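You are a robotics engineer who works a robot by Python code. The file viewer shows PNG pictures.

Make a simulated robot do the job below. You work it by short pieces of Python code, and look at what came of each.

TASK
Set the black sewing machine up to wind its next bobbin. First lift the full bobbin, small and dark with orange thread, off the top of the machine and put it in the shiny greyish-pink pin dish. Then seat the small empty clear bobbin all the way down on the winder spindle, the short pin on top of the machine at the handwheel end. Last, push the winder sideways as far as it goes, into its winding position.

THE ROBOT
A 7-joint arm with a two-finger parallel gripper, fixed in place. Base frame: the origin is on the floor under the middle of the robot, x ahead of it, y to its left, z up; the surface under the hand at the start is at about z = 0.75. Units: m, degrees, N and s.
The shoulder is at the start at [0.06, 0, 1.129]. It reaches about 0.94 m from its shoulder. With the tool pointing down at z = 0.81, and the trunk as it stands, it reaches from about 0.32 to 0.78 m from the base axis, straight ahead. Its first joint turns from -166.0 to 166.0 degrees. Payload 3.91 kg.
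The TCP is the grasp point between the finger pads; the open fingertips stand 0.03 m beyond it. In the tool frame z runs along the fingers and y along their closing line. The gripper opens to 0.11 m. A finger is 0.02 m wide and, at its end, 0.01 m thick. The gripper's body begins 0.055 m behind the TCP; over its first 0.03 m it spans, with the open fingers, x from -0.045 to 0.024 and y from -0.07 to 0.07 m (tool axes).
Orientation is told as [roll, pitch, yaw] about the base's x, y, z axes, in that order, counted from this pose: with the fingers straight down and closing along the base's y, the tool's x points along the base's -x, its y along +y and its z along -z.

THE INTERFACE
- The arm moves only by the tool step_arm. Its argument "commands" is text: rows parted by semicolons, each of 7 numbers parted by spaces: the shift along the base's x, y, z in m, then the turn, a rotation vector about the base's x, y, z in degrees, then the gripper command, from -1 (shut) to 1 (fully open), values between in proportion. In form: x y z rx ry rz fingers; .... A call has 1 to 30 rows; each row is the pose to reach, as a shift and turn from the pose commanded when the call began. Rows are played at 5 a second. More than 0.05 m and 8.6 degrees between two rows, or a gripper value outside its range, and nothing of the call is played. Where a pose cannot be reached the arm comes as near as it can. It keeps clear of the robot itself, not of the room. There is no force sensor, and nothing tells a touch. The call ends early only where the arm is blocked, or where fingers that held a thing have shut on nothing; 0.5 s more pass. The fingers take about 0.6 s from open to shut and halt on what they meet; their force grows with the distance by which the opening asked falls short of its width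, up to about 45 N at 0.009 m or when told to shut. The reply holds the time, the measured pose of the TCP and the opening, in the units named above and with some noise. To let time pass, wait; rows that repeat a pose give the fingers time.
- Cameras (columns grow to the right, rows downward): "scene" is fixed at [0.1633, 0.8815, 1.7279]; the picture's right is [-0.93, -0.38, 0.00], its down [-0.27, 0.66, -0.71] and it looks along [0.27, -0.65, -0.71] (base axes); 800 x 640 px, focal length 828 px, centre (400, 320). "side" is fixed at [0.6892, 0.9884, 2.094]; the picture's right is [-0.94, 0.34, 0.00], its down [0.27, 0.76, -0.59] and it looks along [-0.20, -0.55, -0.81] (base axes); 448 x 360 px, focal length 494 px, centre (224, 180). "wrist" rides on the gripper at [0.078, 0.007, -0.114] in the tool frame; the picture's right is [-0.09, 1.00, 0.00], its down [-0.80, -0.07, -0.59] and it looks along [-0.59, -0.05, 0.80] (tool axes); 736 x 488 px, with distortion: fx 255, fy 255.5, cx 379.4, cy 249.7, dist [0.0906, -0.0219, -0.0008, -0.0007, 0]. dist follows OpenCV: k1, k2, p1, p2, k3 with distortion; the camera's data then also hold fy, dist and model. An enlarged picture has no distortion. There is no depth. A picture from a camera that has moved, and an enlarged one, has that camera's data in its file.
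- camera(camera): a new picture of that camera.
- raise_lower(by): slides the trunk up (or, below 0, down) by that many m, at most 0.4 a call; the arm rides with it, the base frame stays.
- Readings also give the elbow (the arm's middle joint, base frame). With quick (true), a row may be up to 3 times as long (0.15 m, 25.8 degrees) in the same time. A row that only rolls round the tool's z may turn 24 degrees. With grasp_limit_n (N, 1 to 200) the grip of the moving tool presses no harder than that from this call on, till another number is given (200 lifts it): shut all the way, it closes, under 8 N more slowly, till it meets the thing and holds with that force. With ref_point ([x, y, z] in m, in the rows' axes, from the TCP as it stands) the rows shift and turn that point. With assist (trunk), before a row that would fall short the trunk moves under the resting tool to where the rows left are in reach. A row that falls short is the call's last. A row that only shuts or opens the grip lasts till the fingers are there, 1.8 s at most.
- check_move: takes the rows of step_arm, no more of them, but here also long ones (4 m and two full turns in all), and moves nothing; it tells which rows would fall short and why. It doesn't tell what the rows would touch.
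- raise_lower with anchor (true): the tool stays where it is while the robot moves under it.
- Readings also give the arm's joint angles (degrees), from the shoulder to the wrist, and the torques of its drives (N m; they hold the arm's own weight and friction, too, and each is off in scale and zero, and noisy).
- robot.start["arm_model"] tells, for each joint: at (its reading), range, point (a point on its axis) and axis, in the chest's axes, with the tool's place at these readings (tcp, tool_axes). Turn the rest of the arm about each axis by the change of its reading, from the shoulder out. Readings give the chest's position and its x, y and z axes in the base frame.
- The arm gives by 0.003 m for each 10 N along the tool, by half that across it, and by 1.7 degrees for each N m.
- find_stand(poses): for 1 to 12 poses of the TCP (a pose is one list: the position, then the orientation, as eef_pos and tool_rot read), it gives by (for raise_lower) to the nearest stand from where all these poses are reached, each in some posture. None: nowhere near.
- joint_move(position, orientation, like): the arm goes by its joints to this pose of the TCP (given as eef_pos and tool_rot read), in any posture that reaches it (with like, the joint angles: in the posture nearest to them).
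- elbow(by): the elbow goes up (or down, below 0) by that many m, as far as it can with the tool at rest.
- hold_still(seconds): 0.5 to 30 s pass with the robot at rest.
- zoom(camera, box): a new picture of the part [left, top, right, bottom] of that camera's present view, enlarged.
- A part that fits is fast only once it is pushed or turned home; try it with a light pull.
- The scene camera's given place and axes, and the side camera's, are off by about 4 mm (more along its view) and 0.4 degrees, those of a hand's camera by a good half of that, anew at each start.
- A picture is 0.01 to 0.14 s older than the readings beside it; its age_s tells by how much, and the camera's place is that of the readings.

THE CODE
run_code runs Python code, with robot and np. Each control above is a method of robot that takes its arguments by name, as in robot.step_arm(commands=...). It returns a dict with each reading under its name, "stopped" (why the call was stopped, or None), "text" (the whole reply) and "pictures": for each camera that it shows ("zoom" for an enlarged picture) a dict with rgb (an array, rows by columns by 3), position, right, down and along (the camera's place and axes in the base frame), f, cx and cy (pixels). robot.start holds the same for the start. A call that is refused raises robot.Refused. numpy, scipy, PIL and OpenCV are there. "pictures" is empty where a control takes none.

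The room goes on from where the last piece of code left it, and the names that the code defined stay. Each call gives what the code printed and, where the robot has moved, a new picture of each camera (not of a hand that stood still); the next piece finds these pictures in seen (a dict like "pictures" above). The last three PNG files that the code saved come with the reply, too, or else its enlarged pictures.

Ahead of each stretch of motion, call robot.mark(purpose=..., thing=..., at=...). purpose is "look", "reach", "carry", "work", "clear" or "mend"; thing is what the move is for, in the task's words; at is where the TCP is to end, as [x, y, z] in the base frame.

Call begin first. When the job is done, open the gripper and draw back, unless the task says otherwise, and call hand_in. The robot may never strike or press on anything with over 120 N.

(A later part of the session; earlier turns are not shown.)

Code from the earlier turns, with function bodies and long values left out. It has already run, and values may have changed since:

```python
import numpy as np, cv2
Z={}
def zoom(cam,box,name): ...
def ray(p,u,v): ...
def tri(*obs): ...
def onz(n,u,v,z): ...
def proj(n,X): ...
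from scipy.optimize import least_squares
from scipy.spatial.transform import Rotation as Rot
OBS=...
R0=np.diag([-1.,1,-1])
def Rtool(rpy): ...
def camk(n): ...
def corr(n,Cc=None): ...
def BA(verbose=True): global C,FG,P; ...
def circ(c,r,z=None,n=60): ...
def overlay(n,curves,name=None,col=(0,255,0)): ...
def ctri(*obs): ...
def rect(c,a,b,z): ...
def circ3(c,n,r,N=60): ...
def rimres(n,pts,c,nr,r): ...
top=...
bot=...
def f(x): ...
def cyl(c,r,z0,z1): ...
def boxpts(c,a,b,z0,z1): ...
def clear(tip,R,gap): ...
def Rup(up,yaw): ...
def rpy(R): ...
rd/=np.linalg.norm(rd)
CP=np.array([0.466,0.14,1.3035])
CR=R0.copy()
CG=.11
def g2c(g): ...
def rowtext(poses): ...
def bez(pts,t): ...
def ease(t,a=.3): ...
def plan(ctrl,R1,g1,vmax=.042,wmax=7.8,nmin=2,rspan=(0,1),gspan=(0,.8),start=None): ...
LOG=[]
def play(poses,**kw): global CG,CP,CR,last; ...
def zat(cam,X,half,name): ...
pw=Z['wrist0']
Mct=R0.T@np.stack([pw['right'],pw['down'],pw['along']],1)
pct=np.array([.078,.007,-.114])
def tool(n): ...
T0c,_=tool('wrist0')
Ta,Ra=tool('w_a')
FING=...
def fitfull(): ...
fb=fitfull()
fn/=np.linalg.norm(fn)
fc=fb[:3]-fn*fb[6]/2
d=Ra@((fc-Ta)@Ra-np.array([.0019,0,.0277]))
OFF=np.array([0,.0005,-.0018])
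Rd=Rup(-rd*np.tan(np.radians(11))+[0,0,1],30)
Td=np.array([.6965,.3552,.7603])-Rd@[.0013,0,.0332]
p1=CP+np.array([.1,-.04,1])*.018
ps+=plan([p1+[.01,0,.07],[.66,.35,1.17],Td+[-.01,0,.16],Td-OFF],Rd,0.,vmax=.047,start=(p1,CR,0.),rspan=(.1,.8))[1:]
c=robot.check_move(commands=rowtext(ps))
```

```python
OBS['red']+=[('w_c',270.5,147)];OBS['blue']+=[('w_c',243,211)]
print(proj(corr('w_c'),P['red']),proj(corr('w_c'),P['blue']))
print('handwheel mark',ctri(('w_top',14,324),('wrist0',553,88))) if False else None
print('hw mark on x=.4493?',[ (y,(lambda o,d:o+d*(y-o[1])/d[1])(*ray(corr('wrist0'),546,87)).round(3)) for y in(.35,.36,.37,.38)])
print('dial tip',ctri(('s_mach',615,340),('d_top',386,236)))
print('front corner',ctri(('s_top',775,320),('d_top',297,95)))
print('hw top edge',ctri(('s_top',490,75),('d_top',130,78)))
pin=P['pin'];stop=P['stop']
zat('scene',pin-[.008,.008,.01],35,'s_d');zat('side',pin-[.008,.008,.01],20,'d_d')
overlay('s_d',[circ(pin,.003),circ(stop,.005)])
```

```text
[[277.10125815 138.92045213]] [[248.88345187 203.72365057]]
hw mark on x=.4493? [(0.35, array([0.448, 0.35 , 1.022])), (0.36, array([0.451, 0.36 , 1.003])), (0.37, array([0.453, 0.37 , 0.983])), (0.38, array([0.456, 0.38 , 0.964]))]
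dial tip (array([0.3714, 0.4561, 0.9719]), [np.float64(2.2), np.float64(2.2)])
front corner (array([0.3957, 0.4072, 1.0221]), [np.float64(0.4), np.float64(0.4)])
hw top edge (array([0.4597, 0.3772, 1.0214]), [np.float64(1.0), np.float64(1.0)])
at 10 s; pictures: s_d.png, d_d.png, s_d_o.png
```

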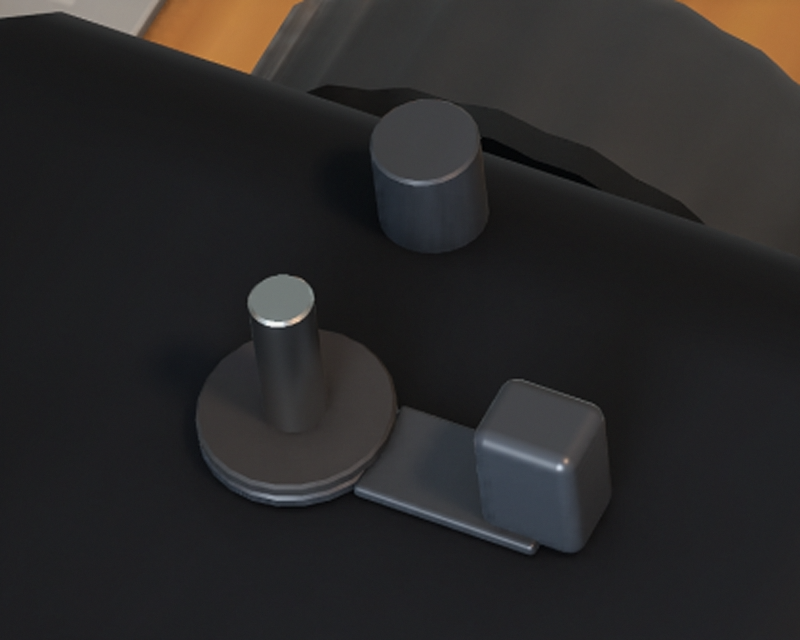

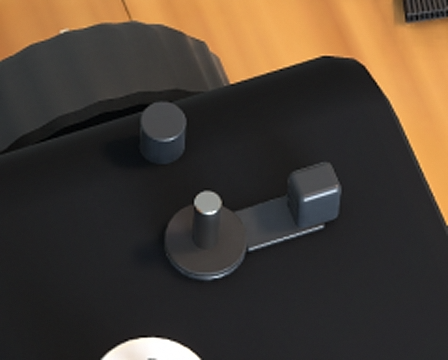

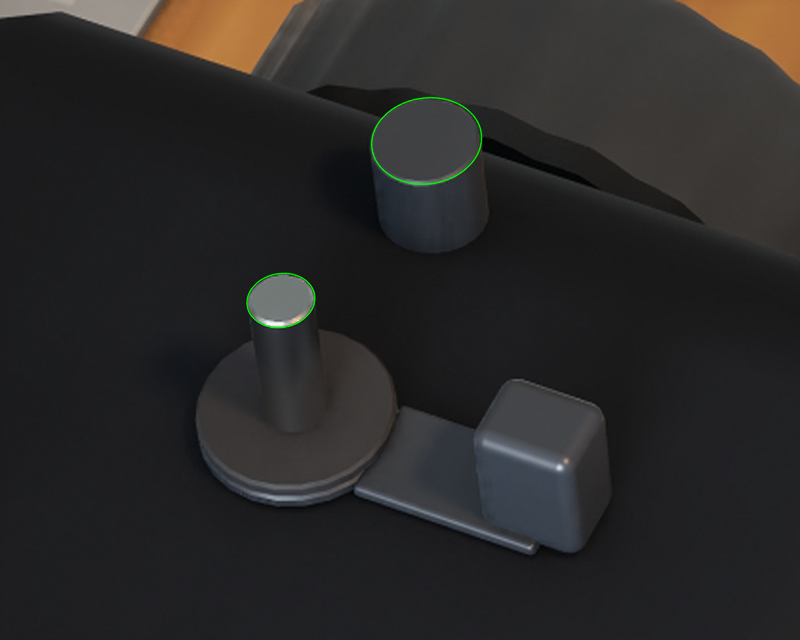

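```python
OBS['red'].pop();OBS['blue'].pop()
emp=P['emp'];Re=Rtool([0,0,78]);Te=np.array([emp[0],emp[1],.7497+.0297+.0015])
pl=CP+[0,0,-.0015];pu=pl-CR[:,2]*.05
rel=[(pl,CR,0.),(pl,CR,.034)]+[(pl+(pu-pl)*f,CR,.034) for f in(.1,.45,1)]
go=plan([pu+[-.02,-.01,.09],[.52,.16,.94],[.30,.17,.94],Te+[0,0,.14],Te+[0,0,.025]-OFF],Re,.036,vmax=.047,start=(pu,CR,.034),rspan=(.05,.9))[2:]
print(np.array([p[0] for p in go]).round(3))
c=robot.check_move(commands=rowtext(rel+go));print(c['text'])
if 'every row' in c['text']:
    robot.mark(purpose='clear',thing='full bobbin',at=[float(v) for v in pu])
    play(rel)
    zat('wrist',[.6965,.3552,.765],80,'w_e')
```

```text
[[0.668 0.334 0.874]
 [0.649 0.318 0.89 ]
 [0.621 0.297 0.904]
 [0.584 0.274 0.916]
 [0.543 0.254 0.923]
 [0.499 0.241 0.928]
 [0.454 0.235 0.929]
 [0.408 0.239 0.927]
 [0.365 0.254 0.921]
 [0.33  0.28  0.909]
 [0.304 0.313 0.891]
 [0.291 0.34  0.868]
 [0.286 0.358 0.844]
 [0.285 0.365 0.825]
 [0.285 0.367 0.812]
 [0.285 0.367 0.808]]
every row is in reach
5 rows; cmd [0.6837 0.3476 0.8425] [ -0.2 -11.   30. ] 0.034
clock: 11.8
eef_pos: [0.6828, 0.3471, 0.8401]
tool_rot: [-0.2, -11.1, 29.8]
finger_gap: 0.0336
joint angles: [-25.9, 70.5, 7.0, 56.5, -9.3, 42.4, 4.2]
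joint torques: [-0.11, -27.65, 1.04, -7.06, 0.02, -0.13, -0.01]
elbow: [0.3937, 0.1666, 1.2187]
joints allow a turn about the tool's z of: [190.0, -200.0]
trunk travel left (down, up): [-0.574, 0.036]
chest position: [-0.0005, 0.0005, 1.129]
chest axes: [[1.0, 0.0, -0.0002], [0.0, 1.0, -0.0003], [0.0002, 0.0003, 1.0]]
at 12 s; pictures: scene, wrist, side, w_e.png
```

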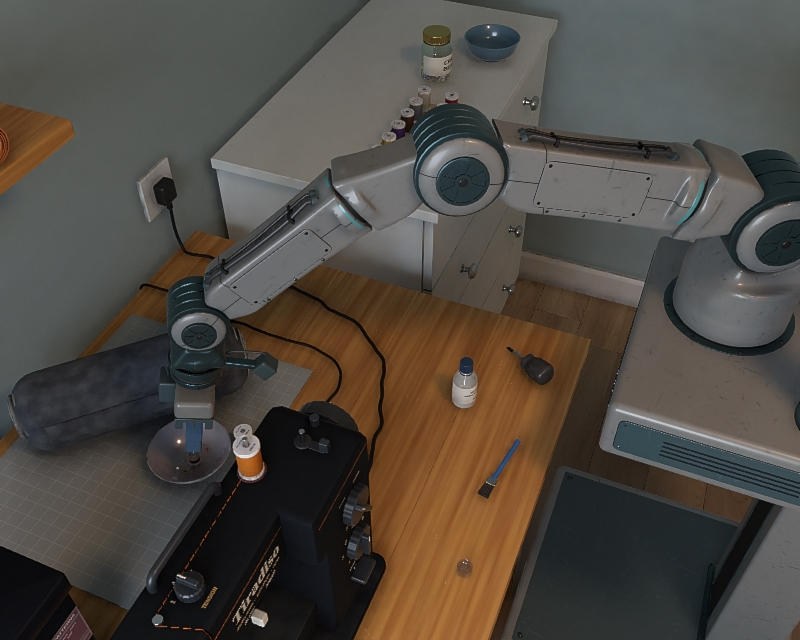

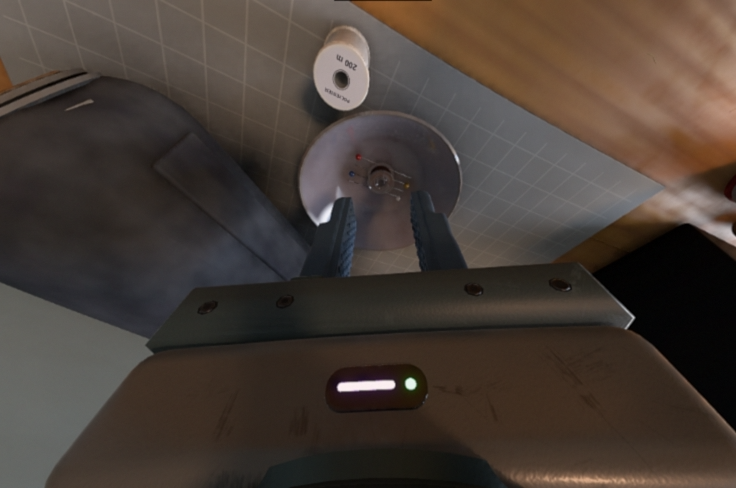

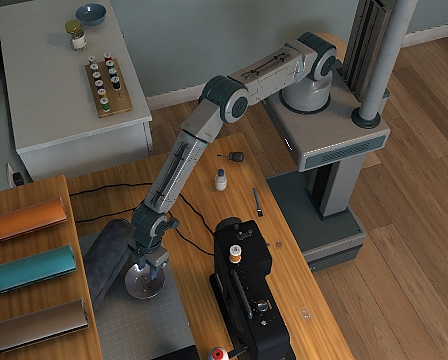

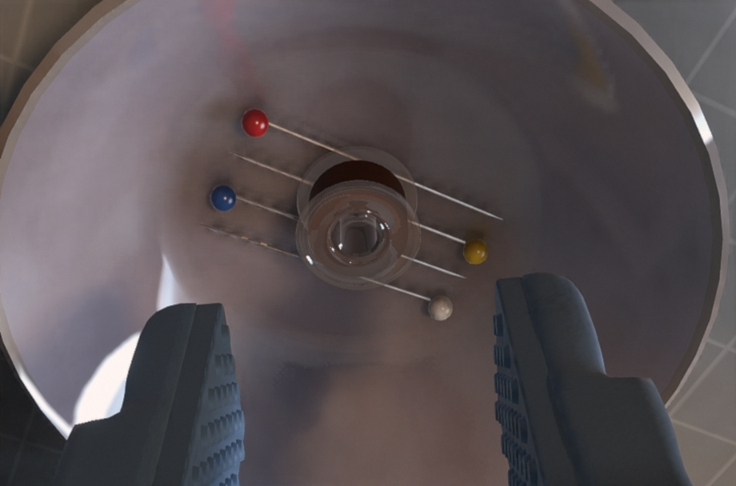

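```python
go=plan([pu+[-.02,-.01,.09],[.52,.16,.94],[.30,.17,.94],Te+[0,0,.14],Te+[0,0,.025]-OFF],Re,.034,vmax=.047,rspan=(.05,.9))[1:]
robot.mark(purpose='reach',thing='empty clear bobbin',at=[float(v) for v in Te])
play(go)
zat('wrist',emp+[0,0,.008],65,'w_f');zat('scene',emp+[0,0,.012],40,'s_f');print(tool('w_f')[0],rpy(tool('w_f')[1]))
overlay('w_f',[circ(emp,.01025),circ(emp,.0031),circ(emp,.01025,.7497)])
```

```text
17 rows; cmd [0.2848 0.3666 0.8077] [ 0.  0. 78.] 0.034
clock: 15.6
eef_pos: [0.2818, 0.3665, 0.8058]
tool_rot: [0.1, 0.1, 77.9]
finger_gap: 0.0336
joint angles: [-52.6, 50.3, 7.1, 117.3, -23.4, 13.8, 2.1]
joint torques: [-0.34, -20.38, 0.6, -2.1, -0.01, -0.04, 0.02]
elbow: [0.2467, 0.2532, 1.3396]
joints allow a turn about the tool's z of: [250.0, -210.0]
trunk travel left (down, up): [-0.574, 0.036]
chest position: [-0.0007, 0.0004, 1.1291]
chest axes: [[1.0, 0.0, 0.0], [0.0, 1.0, -0.0002], [0.0, 0.0002, 1.0]]
[0.28129252 0.36653739 0.80628373] [-1.21704857e-02  1.30442480e-02  7.80688544e+01]
at 16 s; pictures: scene, wrist, side, w_f.png, s_f.png, w_f_o.png
```

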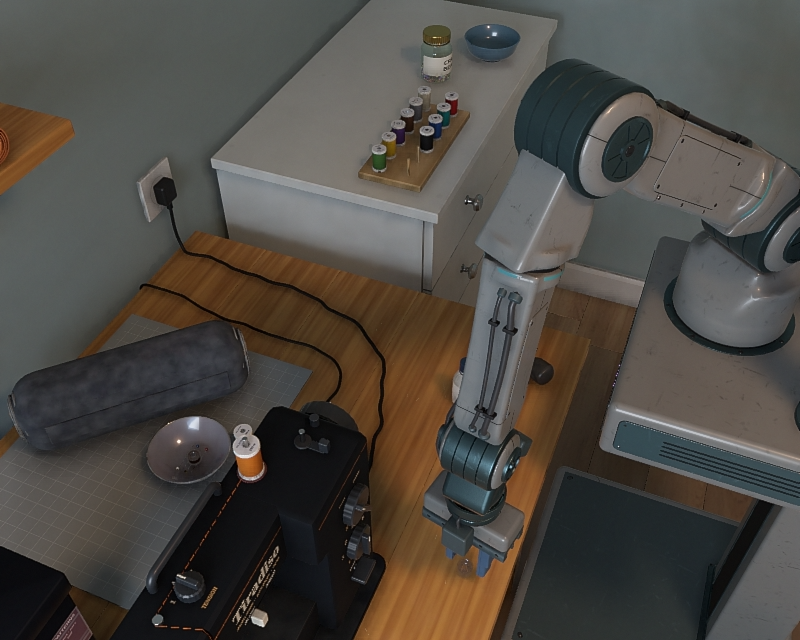

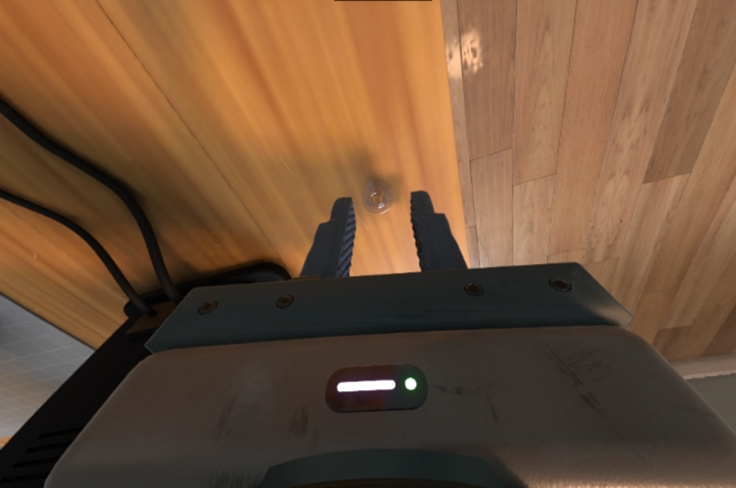

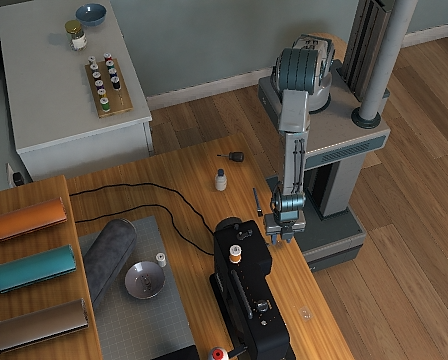

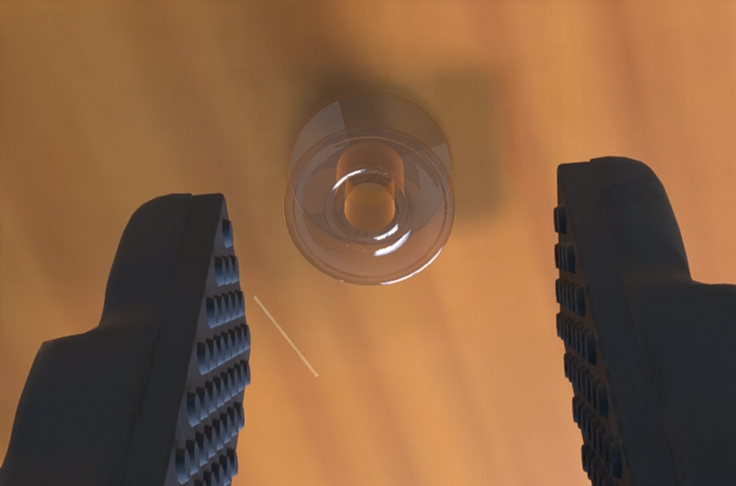

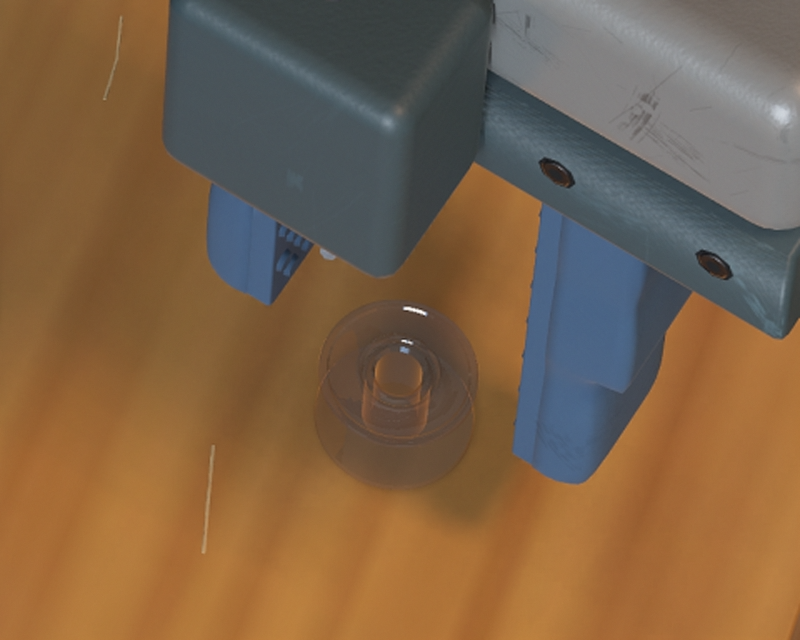

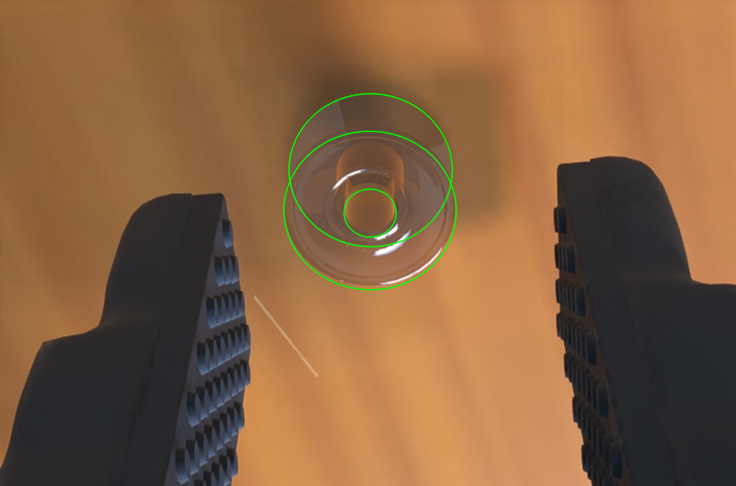

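```python
def shifted(n,d):
    p=corr(n);p['position']=p['position']+d;return p
def locate(wn,wobs,sobs,gap):
    T,R=tool(wn)
    def f(d):
        r=list(d/.002)
        for X,u,v in wobs: r+=list((proj(shifted(wn,d),X)[0]-[u,v])/1.5)
        for n,u,v,sx,sy in sobs: r+=list((proj(corr(n),T+d+R@[sx*FG[0],sy*(gap/2+FG[2]),FG[1]])[0]-[u,v])/2)
        return np.array(r)
    s=least_squares(f,np.zeros(3),x_scale=1e-3);print('d',(s.x*1000).round(2),s.fun.round(1));return T+s.x,R
s1=onz(corr('s_f'),213,445,.7497);s2=onz(corr('s_f'),203.5,553,.7497)
Tf,Rf=locate('w_f',[(emp,370,208),(s1,254.5,296),(s2,317.5,377)],[('s_f',270,305,-1,-1),('s_f',513,454,-1,1)],.0336)
print(Tf,(emp-Tf)@Rf,'tip above table',Tf[2]-.0297-.7497)
am=robot.start['arm_model']
def FK(q):
    p=np.array(am['tcp']);R=np.array(am['tool_axes']).T
    for i in range(6,-1,-1):
        r=Rot.from_rotvec(np.array(am['axis'][i])*np.radians(q[i]-am['at'][i])).as_matrix();o=np.array(am['point'][i]);p=o+r@(p-o);R=r@R
    return p,R
for c,_,_,r in LOG: print(((FK(r['joint angles'])[0]+r['chest position']-c)*1000).round(1),((r['eef_pos']-c)*1000).round(1))
```

```text
d [ 0.19  0.36 -0.16] [ 0.1  0.2 -0.1  0.2  1.6 -0.3 -0.7 -0.1 -0.9 -0.2  0.6 -0.2 -0.6]
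[0.28148322 0.36689591 0.80612506] [-0.00091188 -0.00320767  0.04476463] tip above table 0.02672505625222643
[-0.4  1.2 -0.9] [-0.3  1.4 -1.4]
[-0.1  0.7 -1.4] [ 0.3  1.  -1.5]
[-0.2 -0.  -0.3] [ 0.5  0.2 -1.2]
[-1.6 -0.4 -1.6] [-0.9 -0.5 -2.4]
[-2.5  0.  -1.3] [-3.  -0.1 -1.9]
at 16 s; pictures: none, as the robot has not moved
```

```python
d=np.array([emp[0]-Tf[0]-.0005,emp[1]-Tf[1],-.0249])
play(plan([CP+d*[1,1,.5],CP+d],CR,CG,vmax=.01))
zat('wrist',emp,65,'w_g');zat('scene',emp,40,'s_g');print(tool('w_g')[0],FK(last['joint angles'])[0]+last['chest position'])
overlay('w_g',[circ(emp,.01025),circ(emp,.0031),circ(emp,.01025,.7497)])
```

```text
4 rows; cmd [0.2877 0.3668 0.7828] [ 0.  0. 78.] 0.034
clock: 16.6
eef_pos: [0.287, 0.366, 0.7819]
tool_rot: [0.1, 0.1, 77.9]
finger_gap: 0.0336
joint angles: [-53.1, 54.0, 6.0, 115.4, -23.9, 11.9, 2.1]
joint torques: [-0.63, -20.88, 0.59, -2.13, -0.05, -0.05, 0.04]
elbow: [0.2534, 0.2667, 1.3242]
joints allow a turn about the tool's z of: [250.0, -220.0]
trunk travel left (down, up): [-0.574, 0.036]
chest position: [-0.0006, 0.0005, 1.1291]
chest axes: [[1.0, 0.0, -0.0001], [0.0, 1.0, -0.0003], [0.0001, 0.0003, 1.0]]
[0.28748322 0.36764332 0.7811749 ] [0.28611559 0.36717539 0.78161325]
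at 17 s; pictures: scene, wrist, side, w_g.png, s_g.png, w_g_o.png
```

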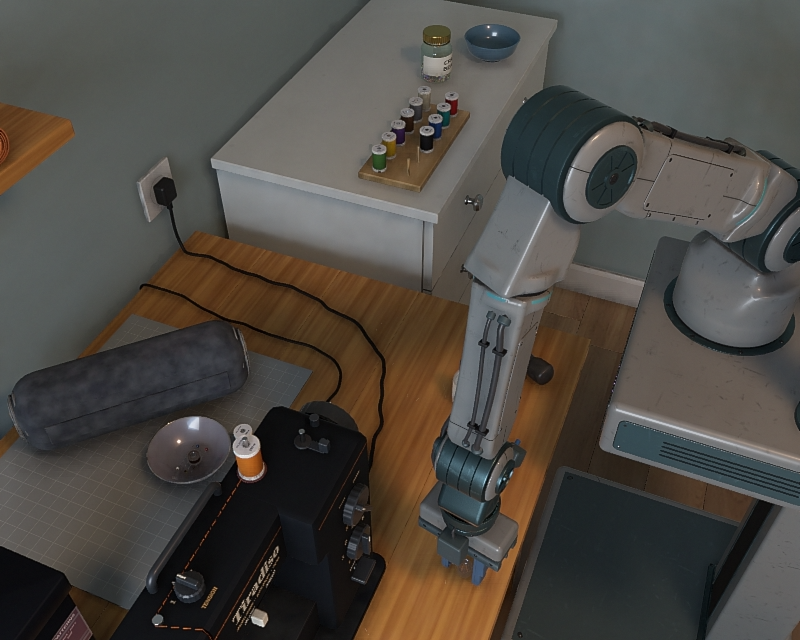

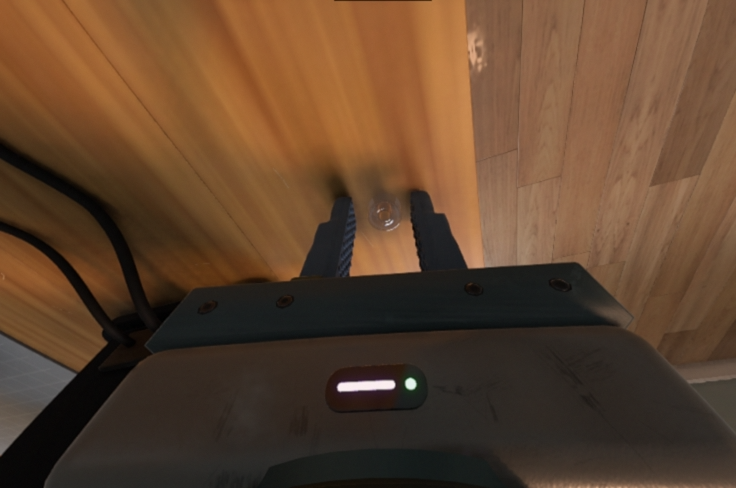

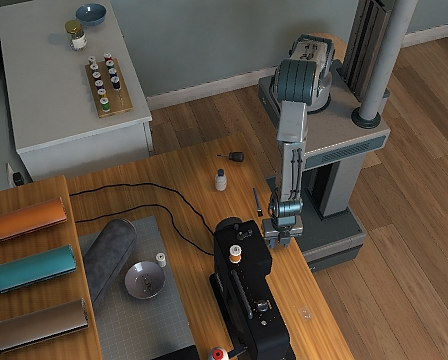

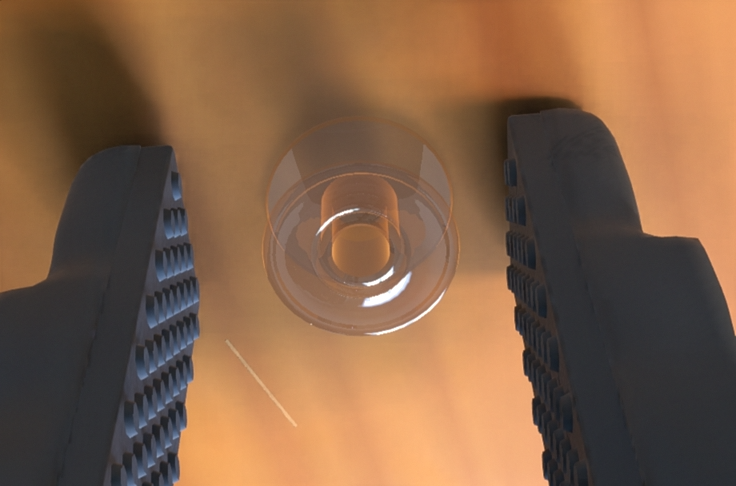

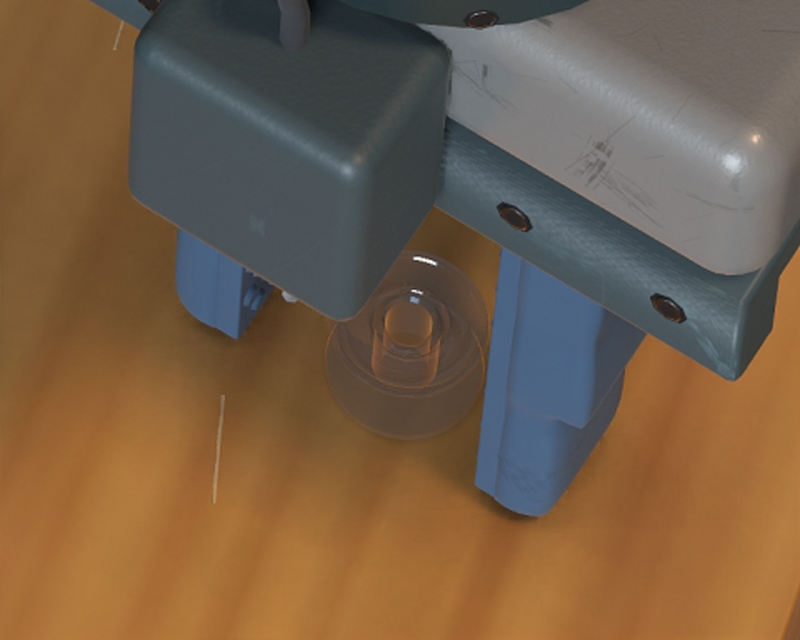

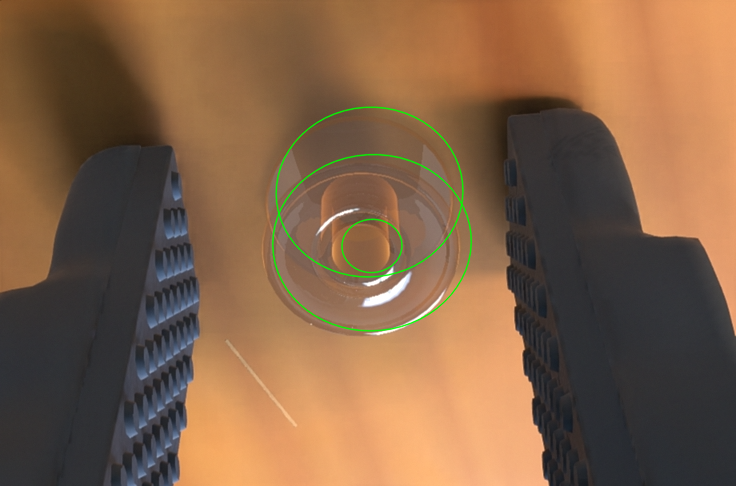

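```python
Tg2,Rg2=locate('w_g',[(emp,361,251),(s1,226.5,340),(s2,296,426)],[('s_g',237,340,-1,-1),('s_g',476,486,-1,1)],.0336)
e=(emp-Tg2)@Rg2;print(Tg2,e,'tip above table',Tg2[2]-.0297-.7497)
if abs(e[0])<.002 and abs(e[1])<.003 and Tg2[2]-.7794<.0035:
    p=CP+Rg2@[0,e[1]*.6,0]+[0,0,-.0005]
    play([(p,CR,.028),(p,CR,0.)],grasp_limit_n=25)
    zat('wrist',emp,50,'w_h');zat('scene',emp,40,'s_h');print(FK(last['joint angles'])[0]+last['chest position'])
```

```text
d [-1.31 -0.7   0.36] [-0.7 -0.4  0.2  0.1  1.5 -0.4 -1.   0.1 -0.6  0.1  0.1 -0.6 -0.1]
[0.28616853 0.36694111 0.78153228] [8.32363338e-05 1.34771672e-03 2.01721720e-02] tip above table 0.002132279760738154
2 rows; cmd [0.2869 0.367  0.7823] [ 0.  0. 78.] 0.0
clock: 18.0
eef_pos: [0.2864, 0.3659, 0.7797]
tool_rot: [0.0, 0.1, 77.9]
finger_gap: 0.0197
joint angles: [-53.4, 54.0, 5.8, 115.5, -23.8, 11.7, 2.3]
joint torques: [-0.72, -20.64, 0.41, -1.94, 0.01, -0.04, 0.06]
elbow: [0.2536, 0.2678, 1.3216]
joints allow a turn about the tool's z of: [250.0, -220.0]
trunk travel left (down, up): [-0.574, 0.036]
chest position: [-0.0007, 0.0005, 1.1291]
chest axes: [[1.0, 0.0, 0.0], [0.0, 1.0, -0.0002], [0.0, 0.0002, 1.0]]
[0.28515494 0.3672445  0.7813278 ]
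at 18 s; pictures: scene, wrist, side, w_h.png, s_h.png
```

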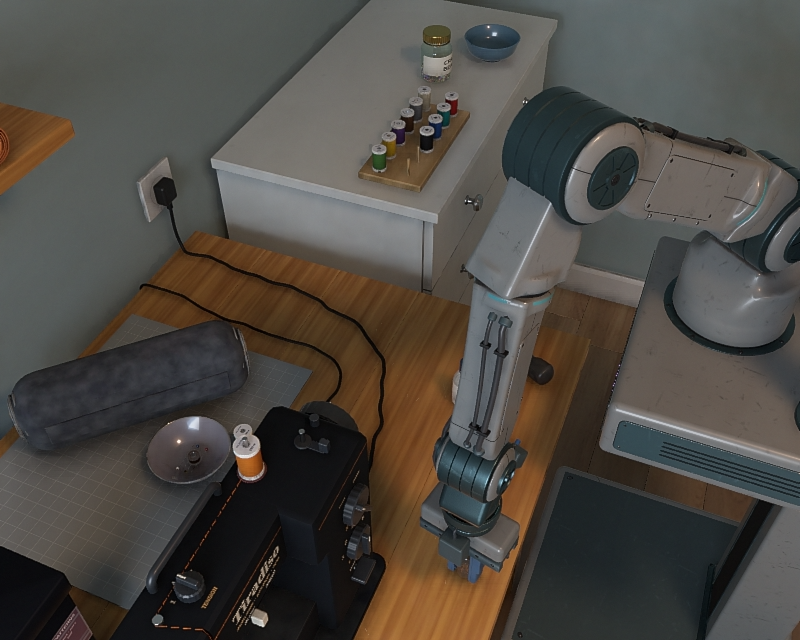

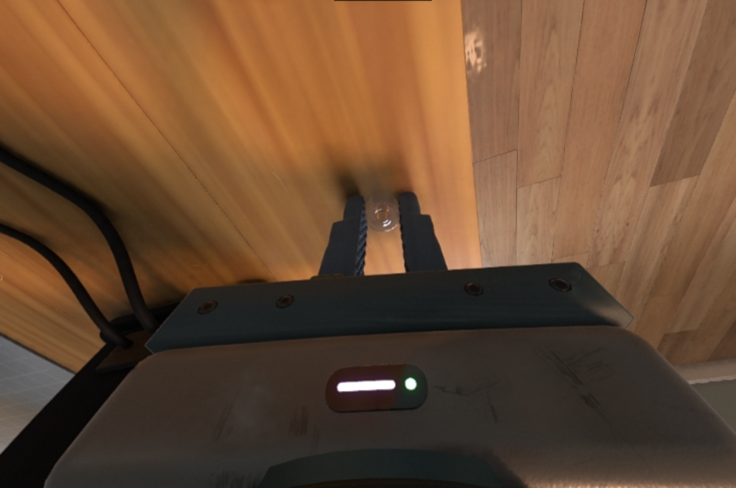

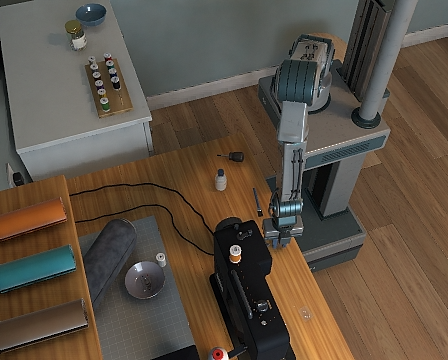

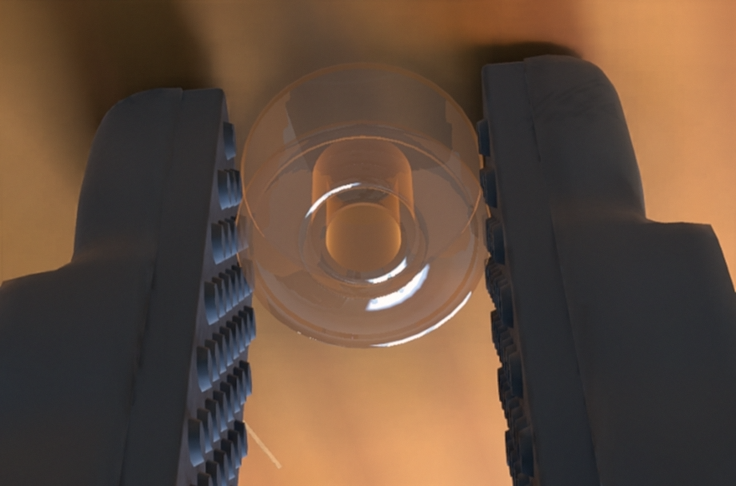

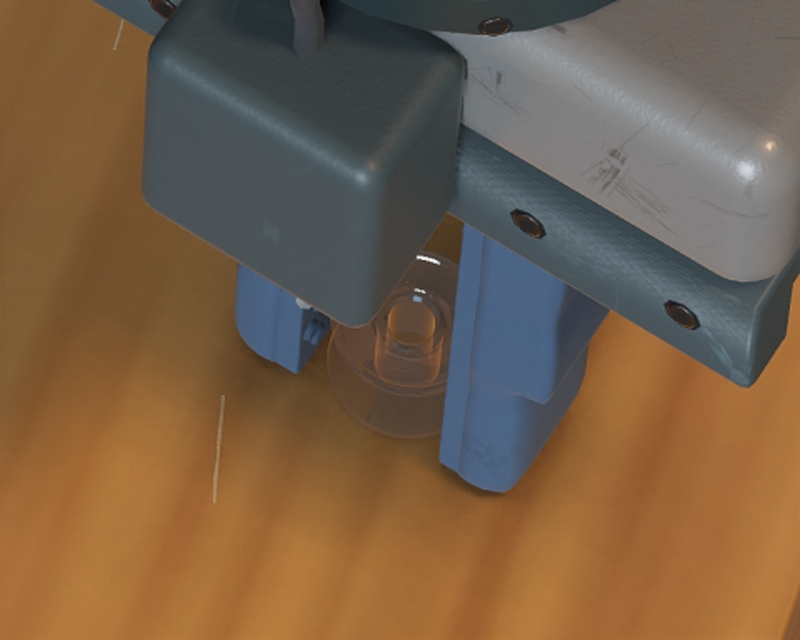

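```python
Th,Rh=locate('w_h',[(s2,281,469)],[('s_h',297,374,-1,-1),('s_h',440,462,-1,1)],.0197);print(Th,'bobbin bottom at tool z',Th[2]-.7497)
HB=Th[2]-.7497
OFF=np.array([-.0004,.0005,-.0014])
Rs=Rtool([0,0,139]);Ts=np.array([pin[0],pin[1],1.0379+HB]);hov=np.array([pin[0],pin[1],pin[2]+HB+.011])-OFF
ps=plan([[.285,.362,1.06],[.265,.355,1.22],hov+[0,0,.10],hov+[0,0,.05],hov],Rs,0.,vmax=.047,wmax=8.2,rspan=(.3,.9))
print(np.array([[*p[0],rpy(p[1])[2]] for p in ps]).round(3))
c=robot.check_move(commands=rowtext(ps));print(c['text'])
```

```text
d [-0.77  0.73 -0.92] [-0.4  0.4 -0.5 -0.2  0.  -0.5 -0.2  0.2 -0. ]
[0.28452433 0.36663048 0.7808311 ] bobbin bottom at tool z 0.03113110498846816
[[  0.287   0.367   0.787  78.   ]
 [  0.287   0.367   0.8    78.   ]
 [  0.286   0.366   0.823  78.   ]
 [  0.286   0.366   0.854  78.   ]
 [  0.286   0.365   0.895  78.   ]
 [  0.287   0.365   0.941  79.484]
 [  0.289   0.366   0.987  84.614]
 [  0.294   0.368   1.033  92.054]
 [  0.304   0.373   1.077  99.529]
 [  0.322   0.382   1.119 107.005]
 [  0.35    0.396   1.152 114.48 ]
 [  0.388   0.415   1.167 121.956]
 [  0.424   0.432   1.158 129.431]
 [  0.443   0.441   1.136 135.904]
 [  0.449   0.444   1.115 138.835]
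 [  0.45    0.445   1.101 139.   ]
 [  0.45    0.445   1.097 139.   ]]
every row is in reach
at 18 s; pictures: scene, wrist, side
```

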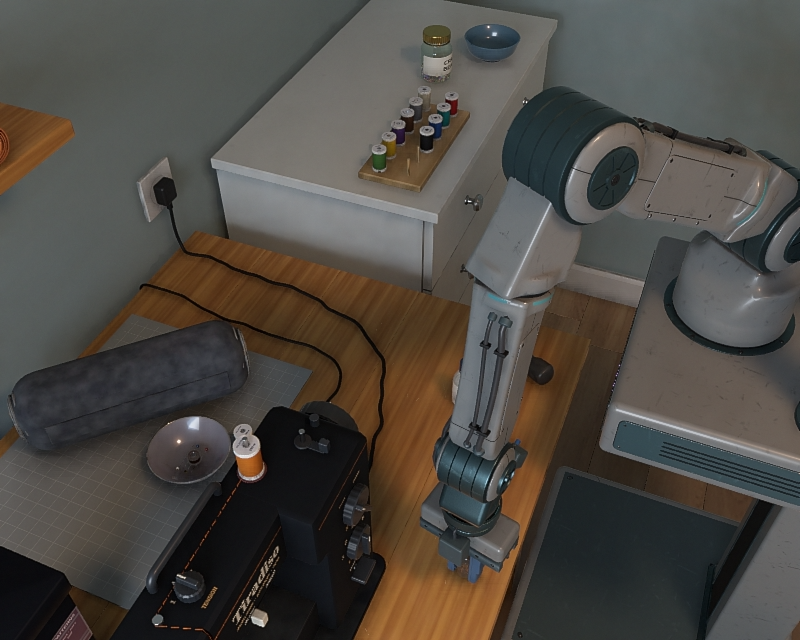

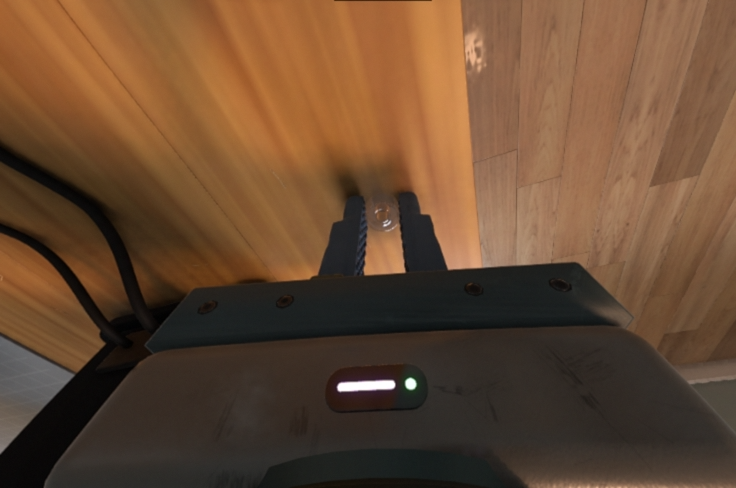

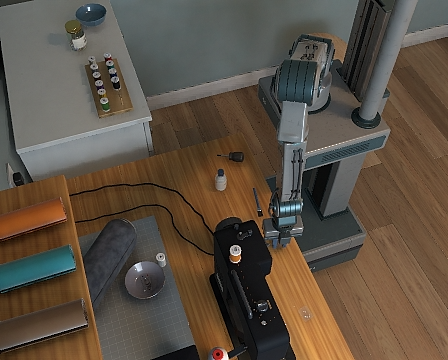

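```python
robot.mark(purpose='carry',thing='empty clear bobbin',at=[float(v) for v in Ts])
play(ps)
print(FK(last['joint angles'])[0]+last['chest position'])
zat('wrist',pin+[0,0,.008],50,'w_i');zat('scene',pin+[0,0,.006],38,'s_i');zat('side',pin+[0,0,.006],22,'d_i')
```

```text
17 rows; cmd [0.4497 0.4445 1.0969] [  0.   0. 139.] 0.0
clock: 21.7
eef_pos: [0.4484, 0.4446, 1.0945]
tool_rot: [0.3, 0.1, 138.8]
finger_gap: 0.0197
joint angles: [-28.8, 40.5, 33.2, 77.8, -22.6, 68.6, -74.7]
joint torques: [-0.27, -21.71, 3.12, -6.6, -0.1, -0.07, 0.07]
elbow: [0.2868, 0.1463, 1.3954]
joints allow a turn about the tool's z of: [290.0, -110.0]
trunk travel left (down, up): [-0.574, 0.036]
chest position: [-0.0007, 0.0004, 1.1291]
chest axes: [[1.0, 0.0, 0.0], [0.0, 1.0, -0.0002], [0.0, 0.0002, 1.0]]
[0.4475599  0.44502459 1.09542156]
at 22 s; pictures: scene, wrist, side, w_i.png, s_i.png, d_i.png
```

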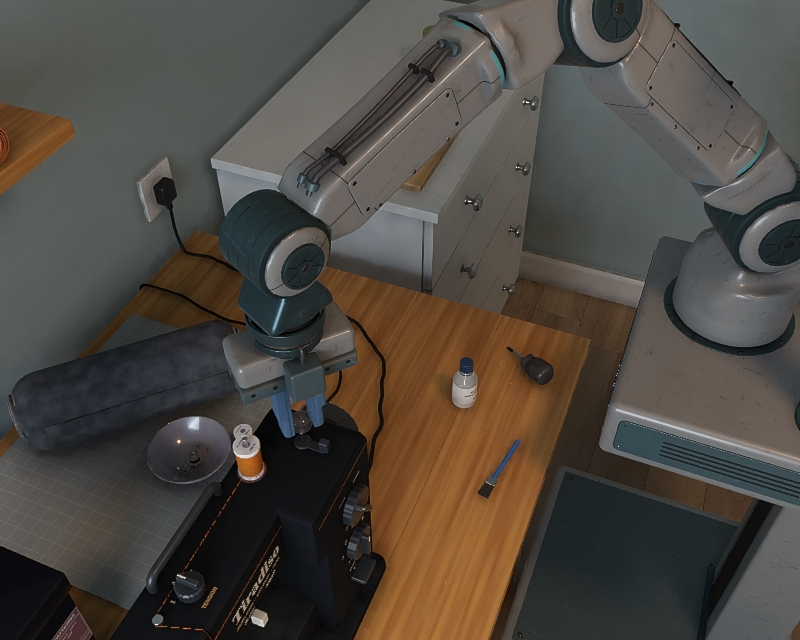

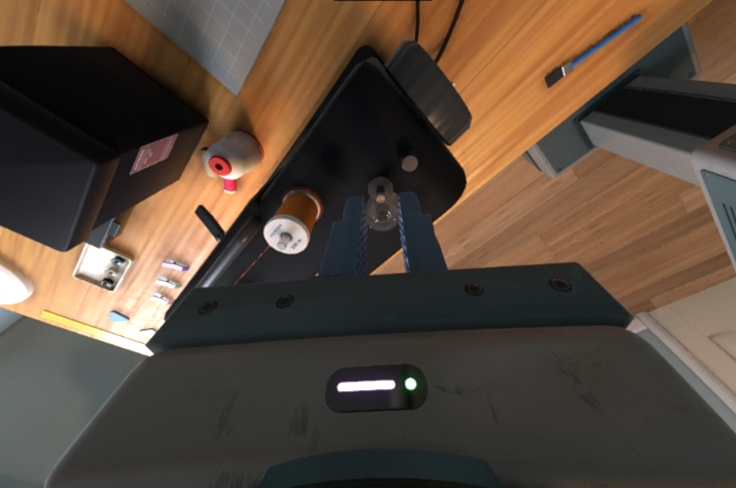

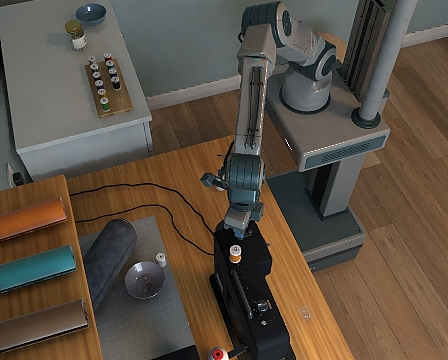

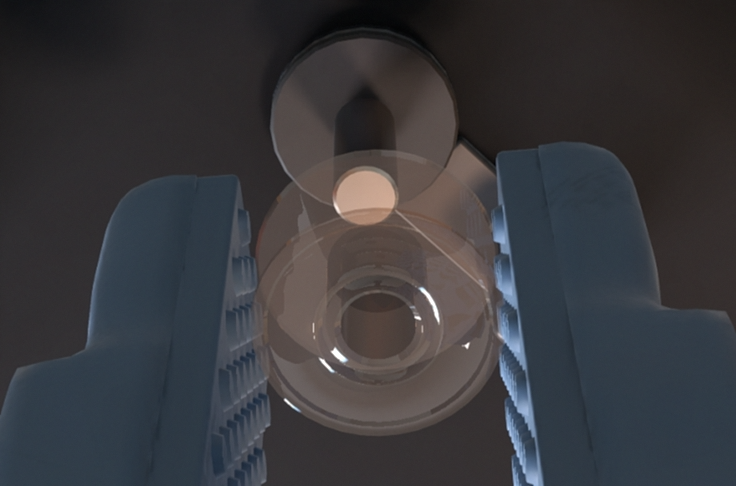

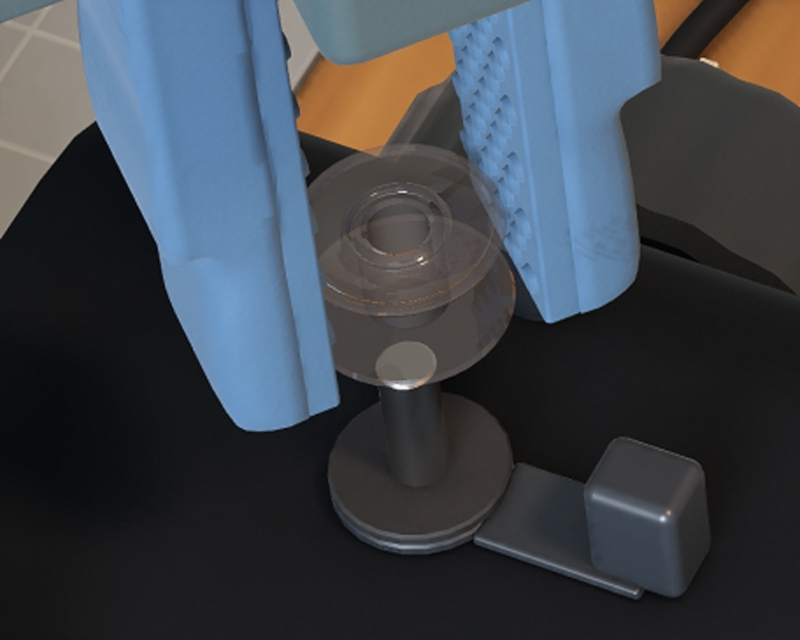

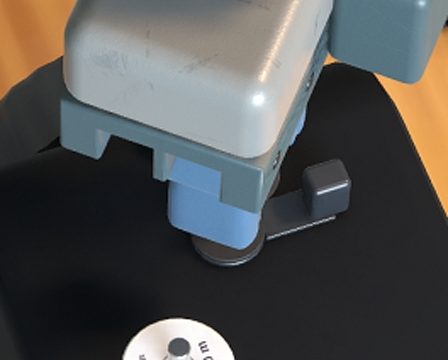

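```python
def fixcam(n,pinuv):
    T,R=tool(n);Tk=FK(last['joint angles'])[0]+last['chest position']
    s=least_squares(lambda d:np.r_[(T+d-Tk)/.001,(proj(shifted(n,d),pin)[0]-pinuv)/.3],np.zeros(3),x_scale=1e-3)
    Z[n]=dict(Z[n]);Z[n]['position']=Z[n]['position']+s.x;print('tool',(T+s.x).round(5),'vs FK',((T+s.x-Tk)*1000).round(2));return T+s.x
Ti=fixcam('w_i',[366,194]);print(proj(corr('s_i'),pin))
print('top centre',ctri(('w_i',378,326),('s_i',398.5,229)))
def fitbob(top,bot,c0):
    def f(x):
        nr=np.array([x[3],x[4],1]);nr/=np.linalg.norm(nr);r=[]
        for n in top: r+=rimres(n,top[n],x[:3]+nr*.0109,nr,x[5])+rimres(n,bot[n],x[:3],nr,x[5])
        return np.array(r)*1000
    s=least_squares(f,[*c0,0,0,.0102],x_scale=[.001]*3+[.1,.1,.001]);x=s.x
    print('bottom centre - pin',((x[:3]-pin)*1000).round(2),'tilt',np.degrees(x[3:5]).round(1),'r',x[5],s.fun.round(2))
    nr=np.array([x[3],x[4],1]);nr/=np.linalg.norm(nr)
    for n in top: overlay(n,[circ3(x[:3],nr,x[5]),circ3(x[:3]+nr*.0109,nr,x[5]),circ3(x[:3]+nr*.0109,nr,.0031),circ(pin,.003)])
    return x
xb=fitbob({'w_i':[(380,436),(378,209),(290,405),(470,402)],'s_i':[(405,143),(507,225),(330,170),(398,317)]},{'w_i':[(376,150),(257,250),(295,180),(460,181)],'s_i':[(405,387),(516,292),(345,376),(480,358)]},pin+[0,0,.011])
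```

```text
tool [0.4479  0.44545 1.09545] vs FK [0.34 0.43 0.03]
[[405.70369069 364.65087575]]
top centre (array([0.4479, 0.4454, 1.0754]), [np.float64(0.0), np.float64(0.0)])
bottom centre - pin [-1.51  0.33 11.19] tilt [0.2 0.7] r 0.010262973947133519 [ 0.04  0.05 -0.01  0.09  0.08 -0.02  0.02 -0.06  0.11  0.04 -0.22  0.05
 -0.02 -0.04  0.08 -0.19]
at 22 s; pictures: w_i_o.png, s_i_o.png
```

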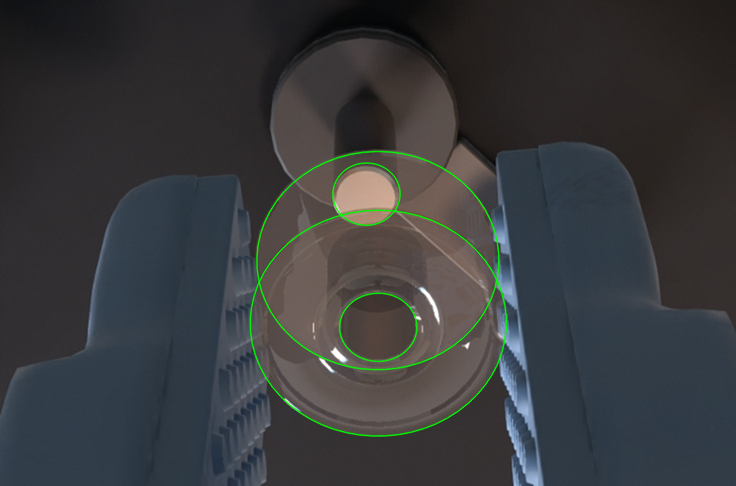

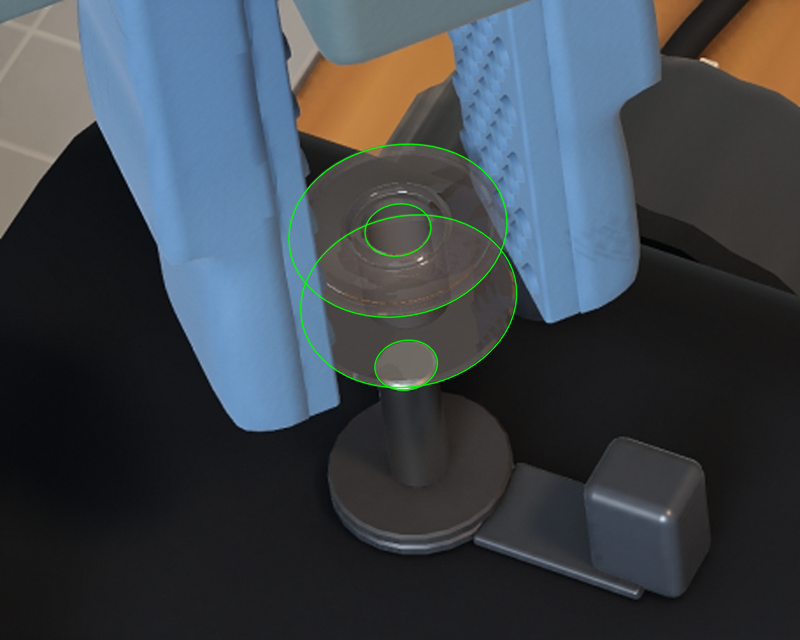

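```python
d=np.array([.0013,-.0003,-.0095])
play([(CP+d*[.6,.6,.35],CR,0.),(CP+d*[1,1,.8],CR,0.),(CP+d,CR,0.)])
print(FK(last['joint angles'])[0]+last['chest position'])
zat('wrist',pin+[0,0,.004],50,'w_j');zat('scene',pin+[0,0,.006],38,'s_j')
```

```text
3 rows; cmd [0.451  0.4442 1.0874] [  0.   0. 139.] 0.0
clock: 22.6
eef_pos: [0.4493, 0.4445, 1.0844]
tool_rot: [0.3, 0.2, 139.2]
finger_gap: 0.0197
joint angles: [-28.7, 41.2, 33.1, 78.3, -23.0, 67.5, -75.0]
joint torques: [-0.2, -21.41, 3.14, -7.0, -0.04, -0.08, 0.04]
elbow: [0.291, 0.1489, 1.3955]
joints allow a turn about the tool's z of: [290.0, -110.0]
trunk travel left (down, up): [-0.574, 0.036]
chest position: [-0.0007, 0.0005, 1.1291]
chest axes: [[1.0, 0.0, 0.0], [0.0, 1.0, -0.0002], [0.0, 0.0002, 1.0]]
[0.44909479 0.44508571 1.08566462]
at 23 s; pictures: scene, wrist, side, w_j.png, s_j.png
```

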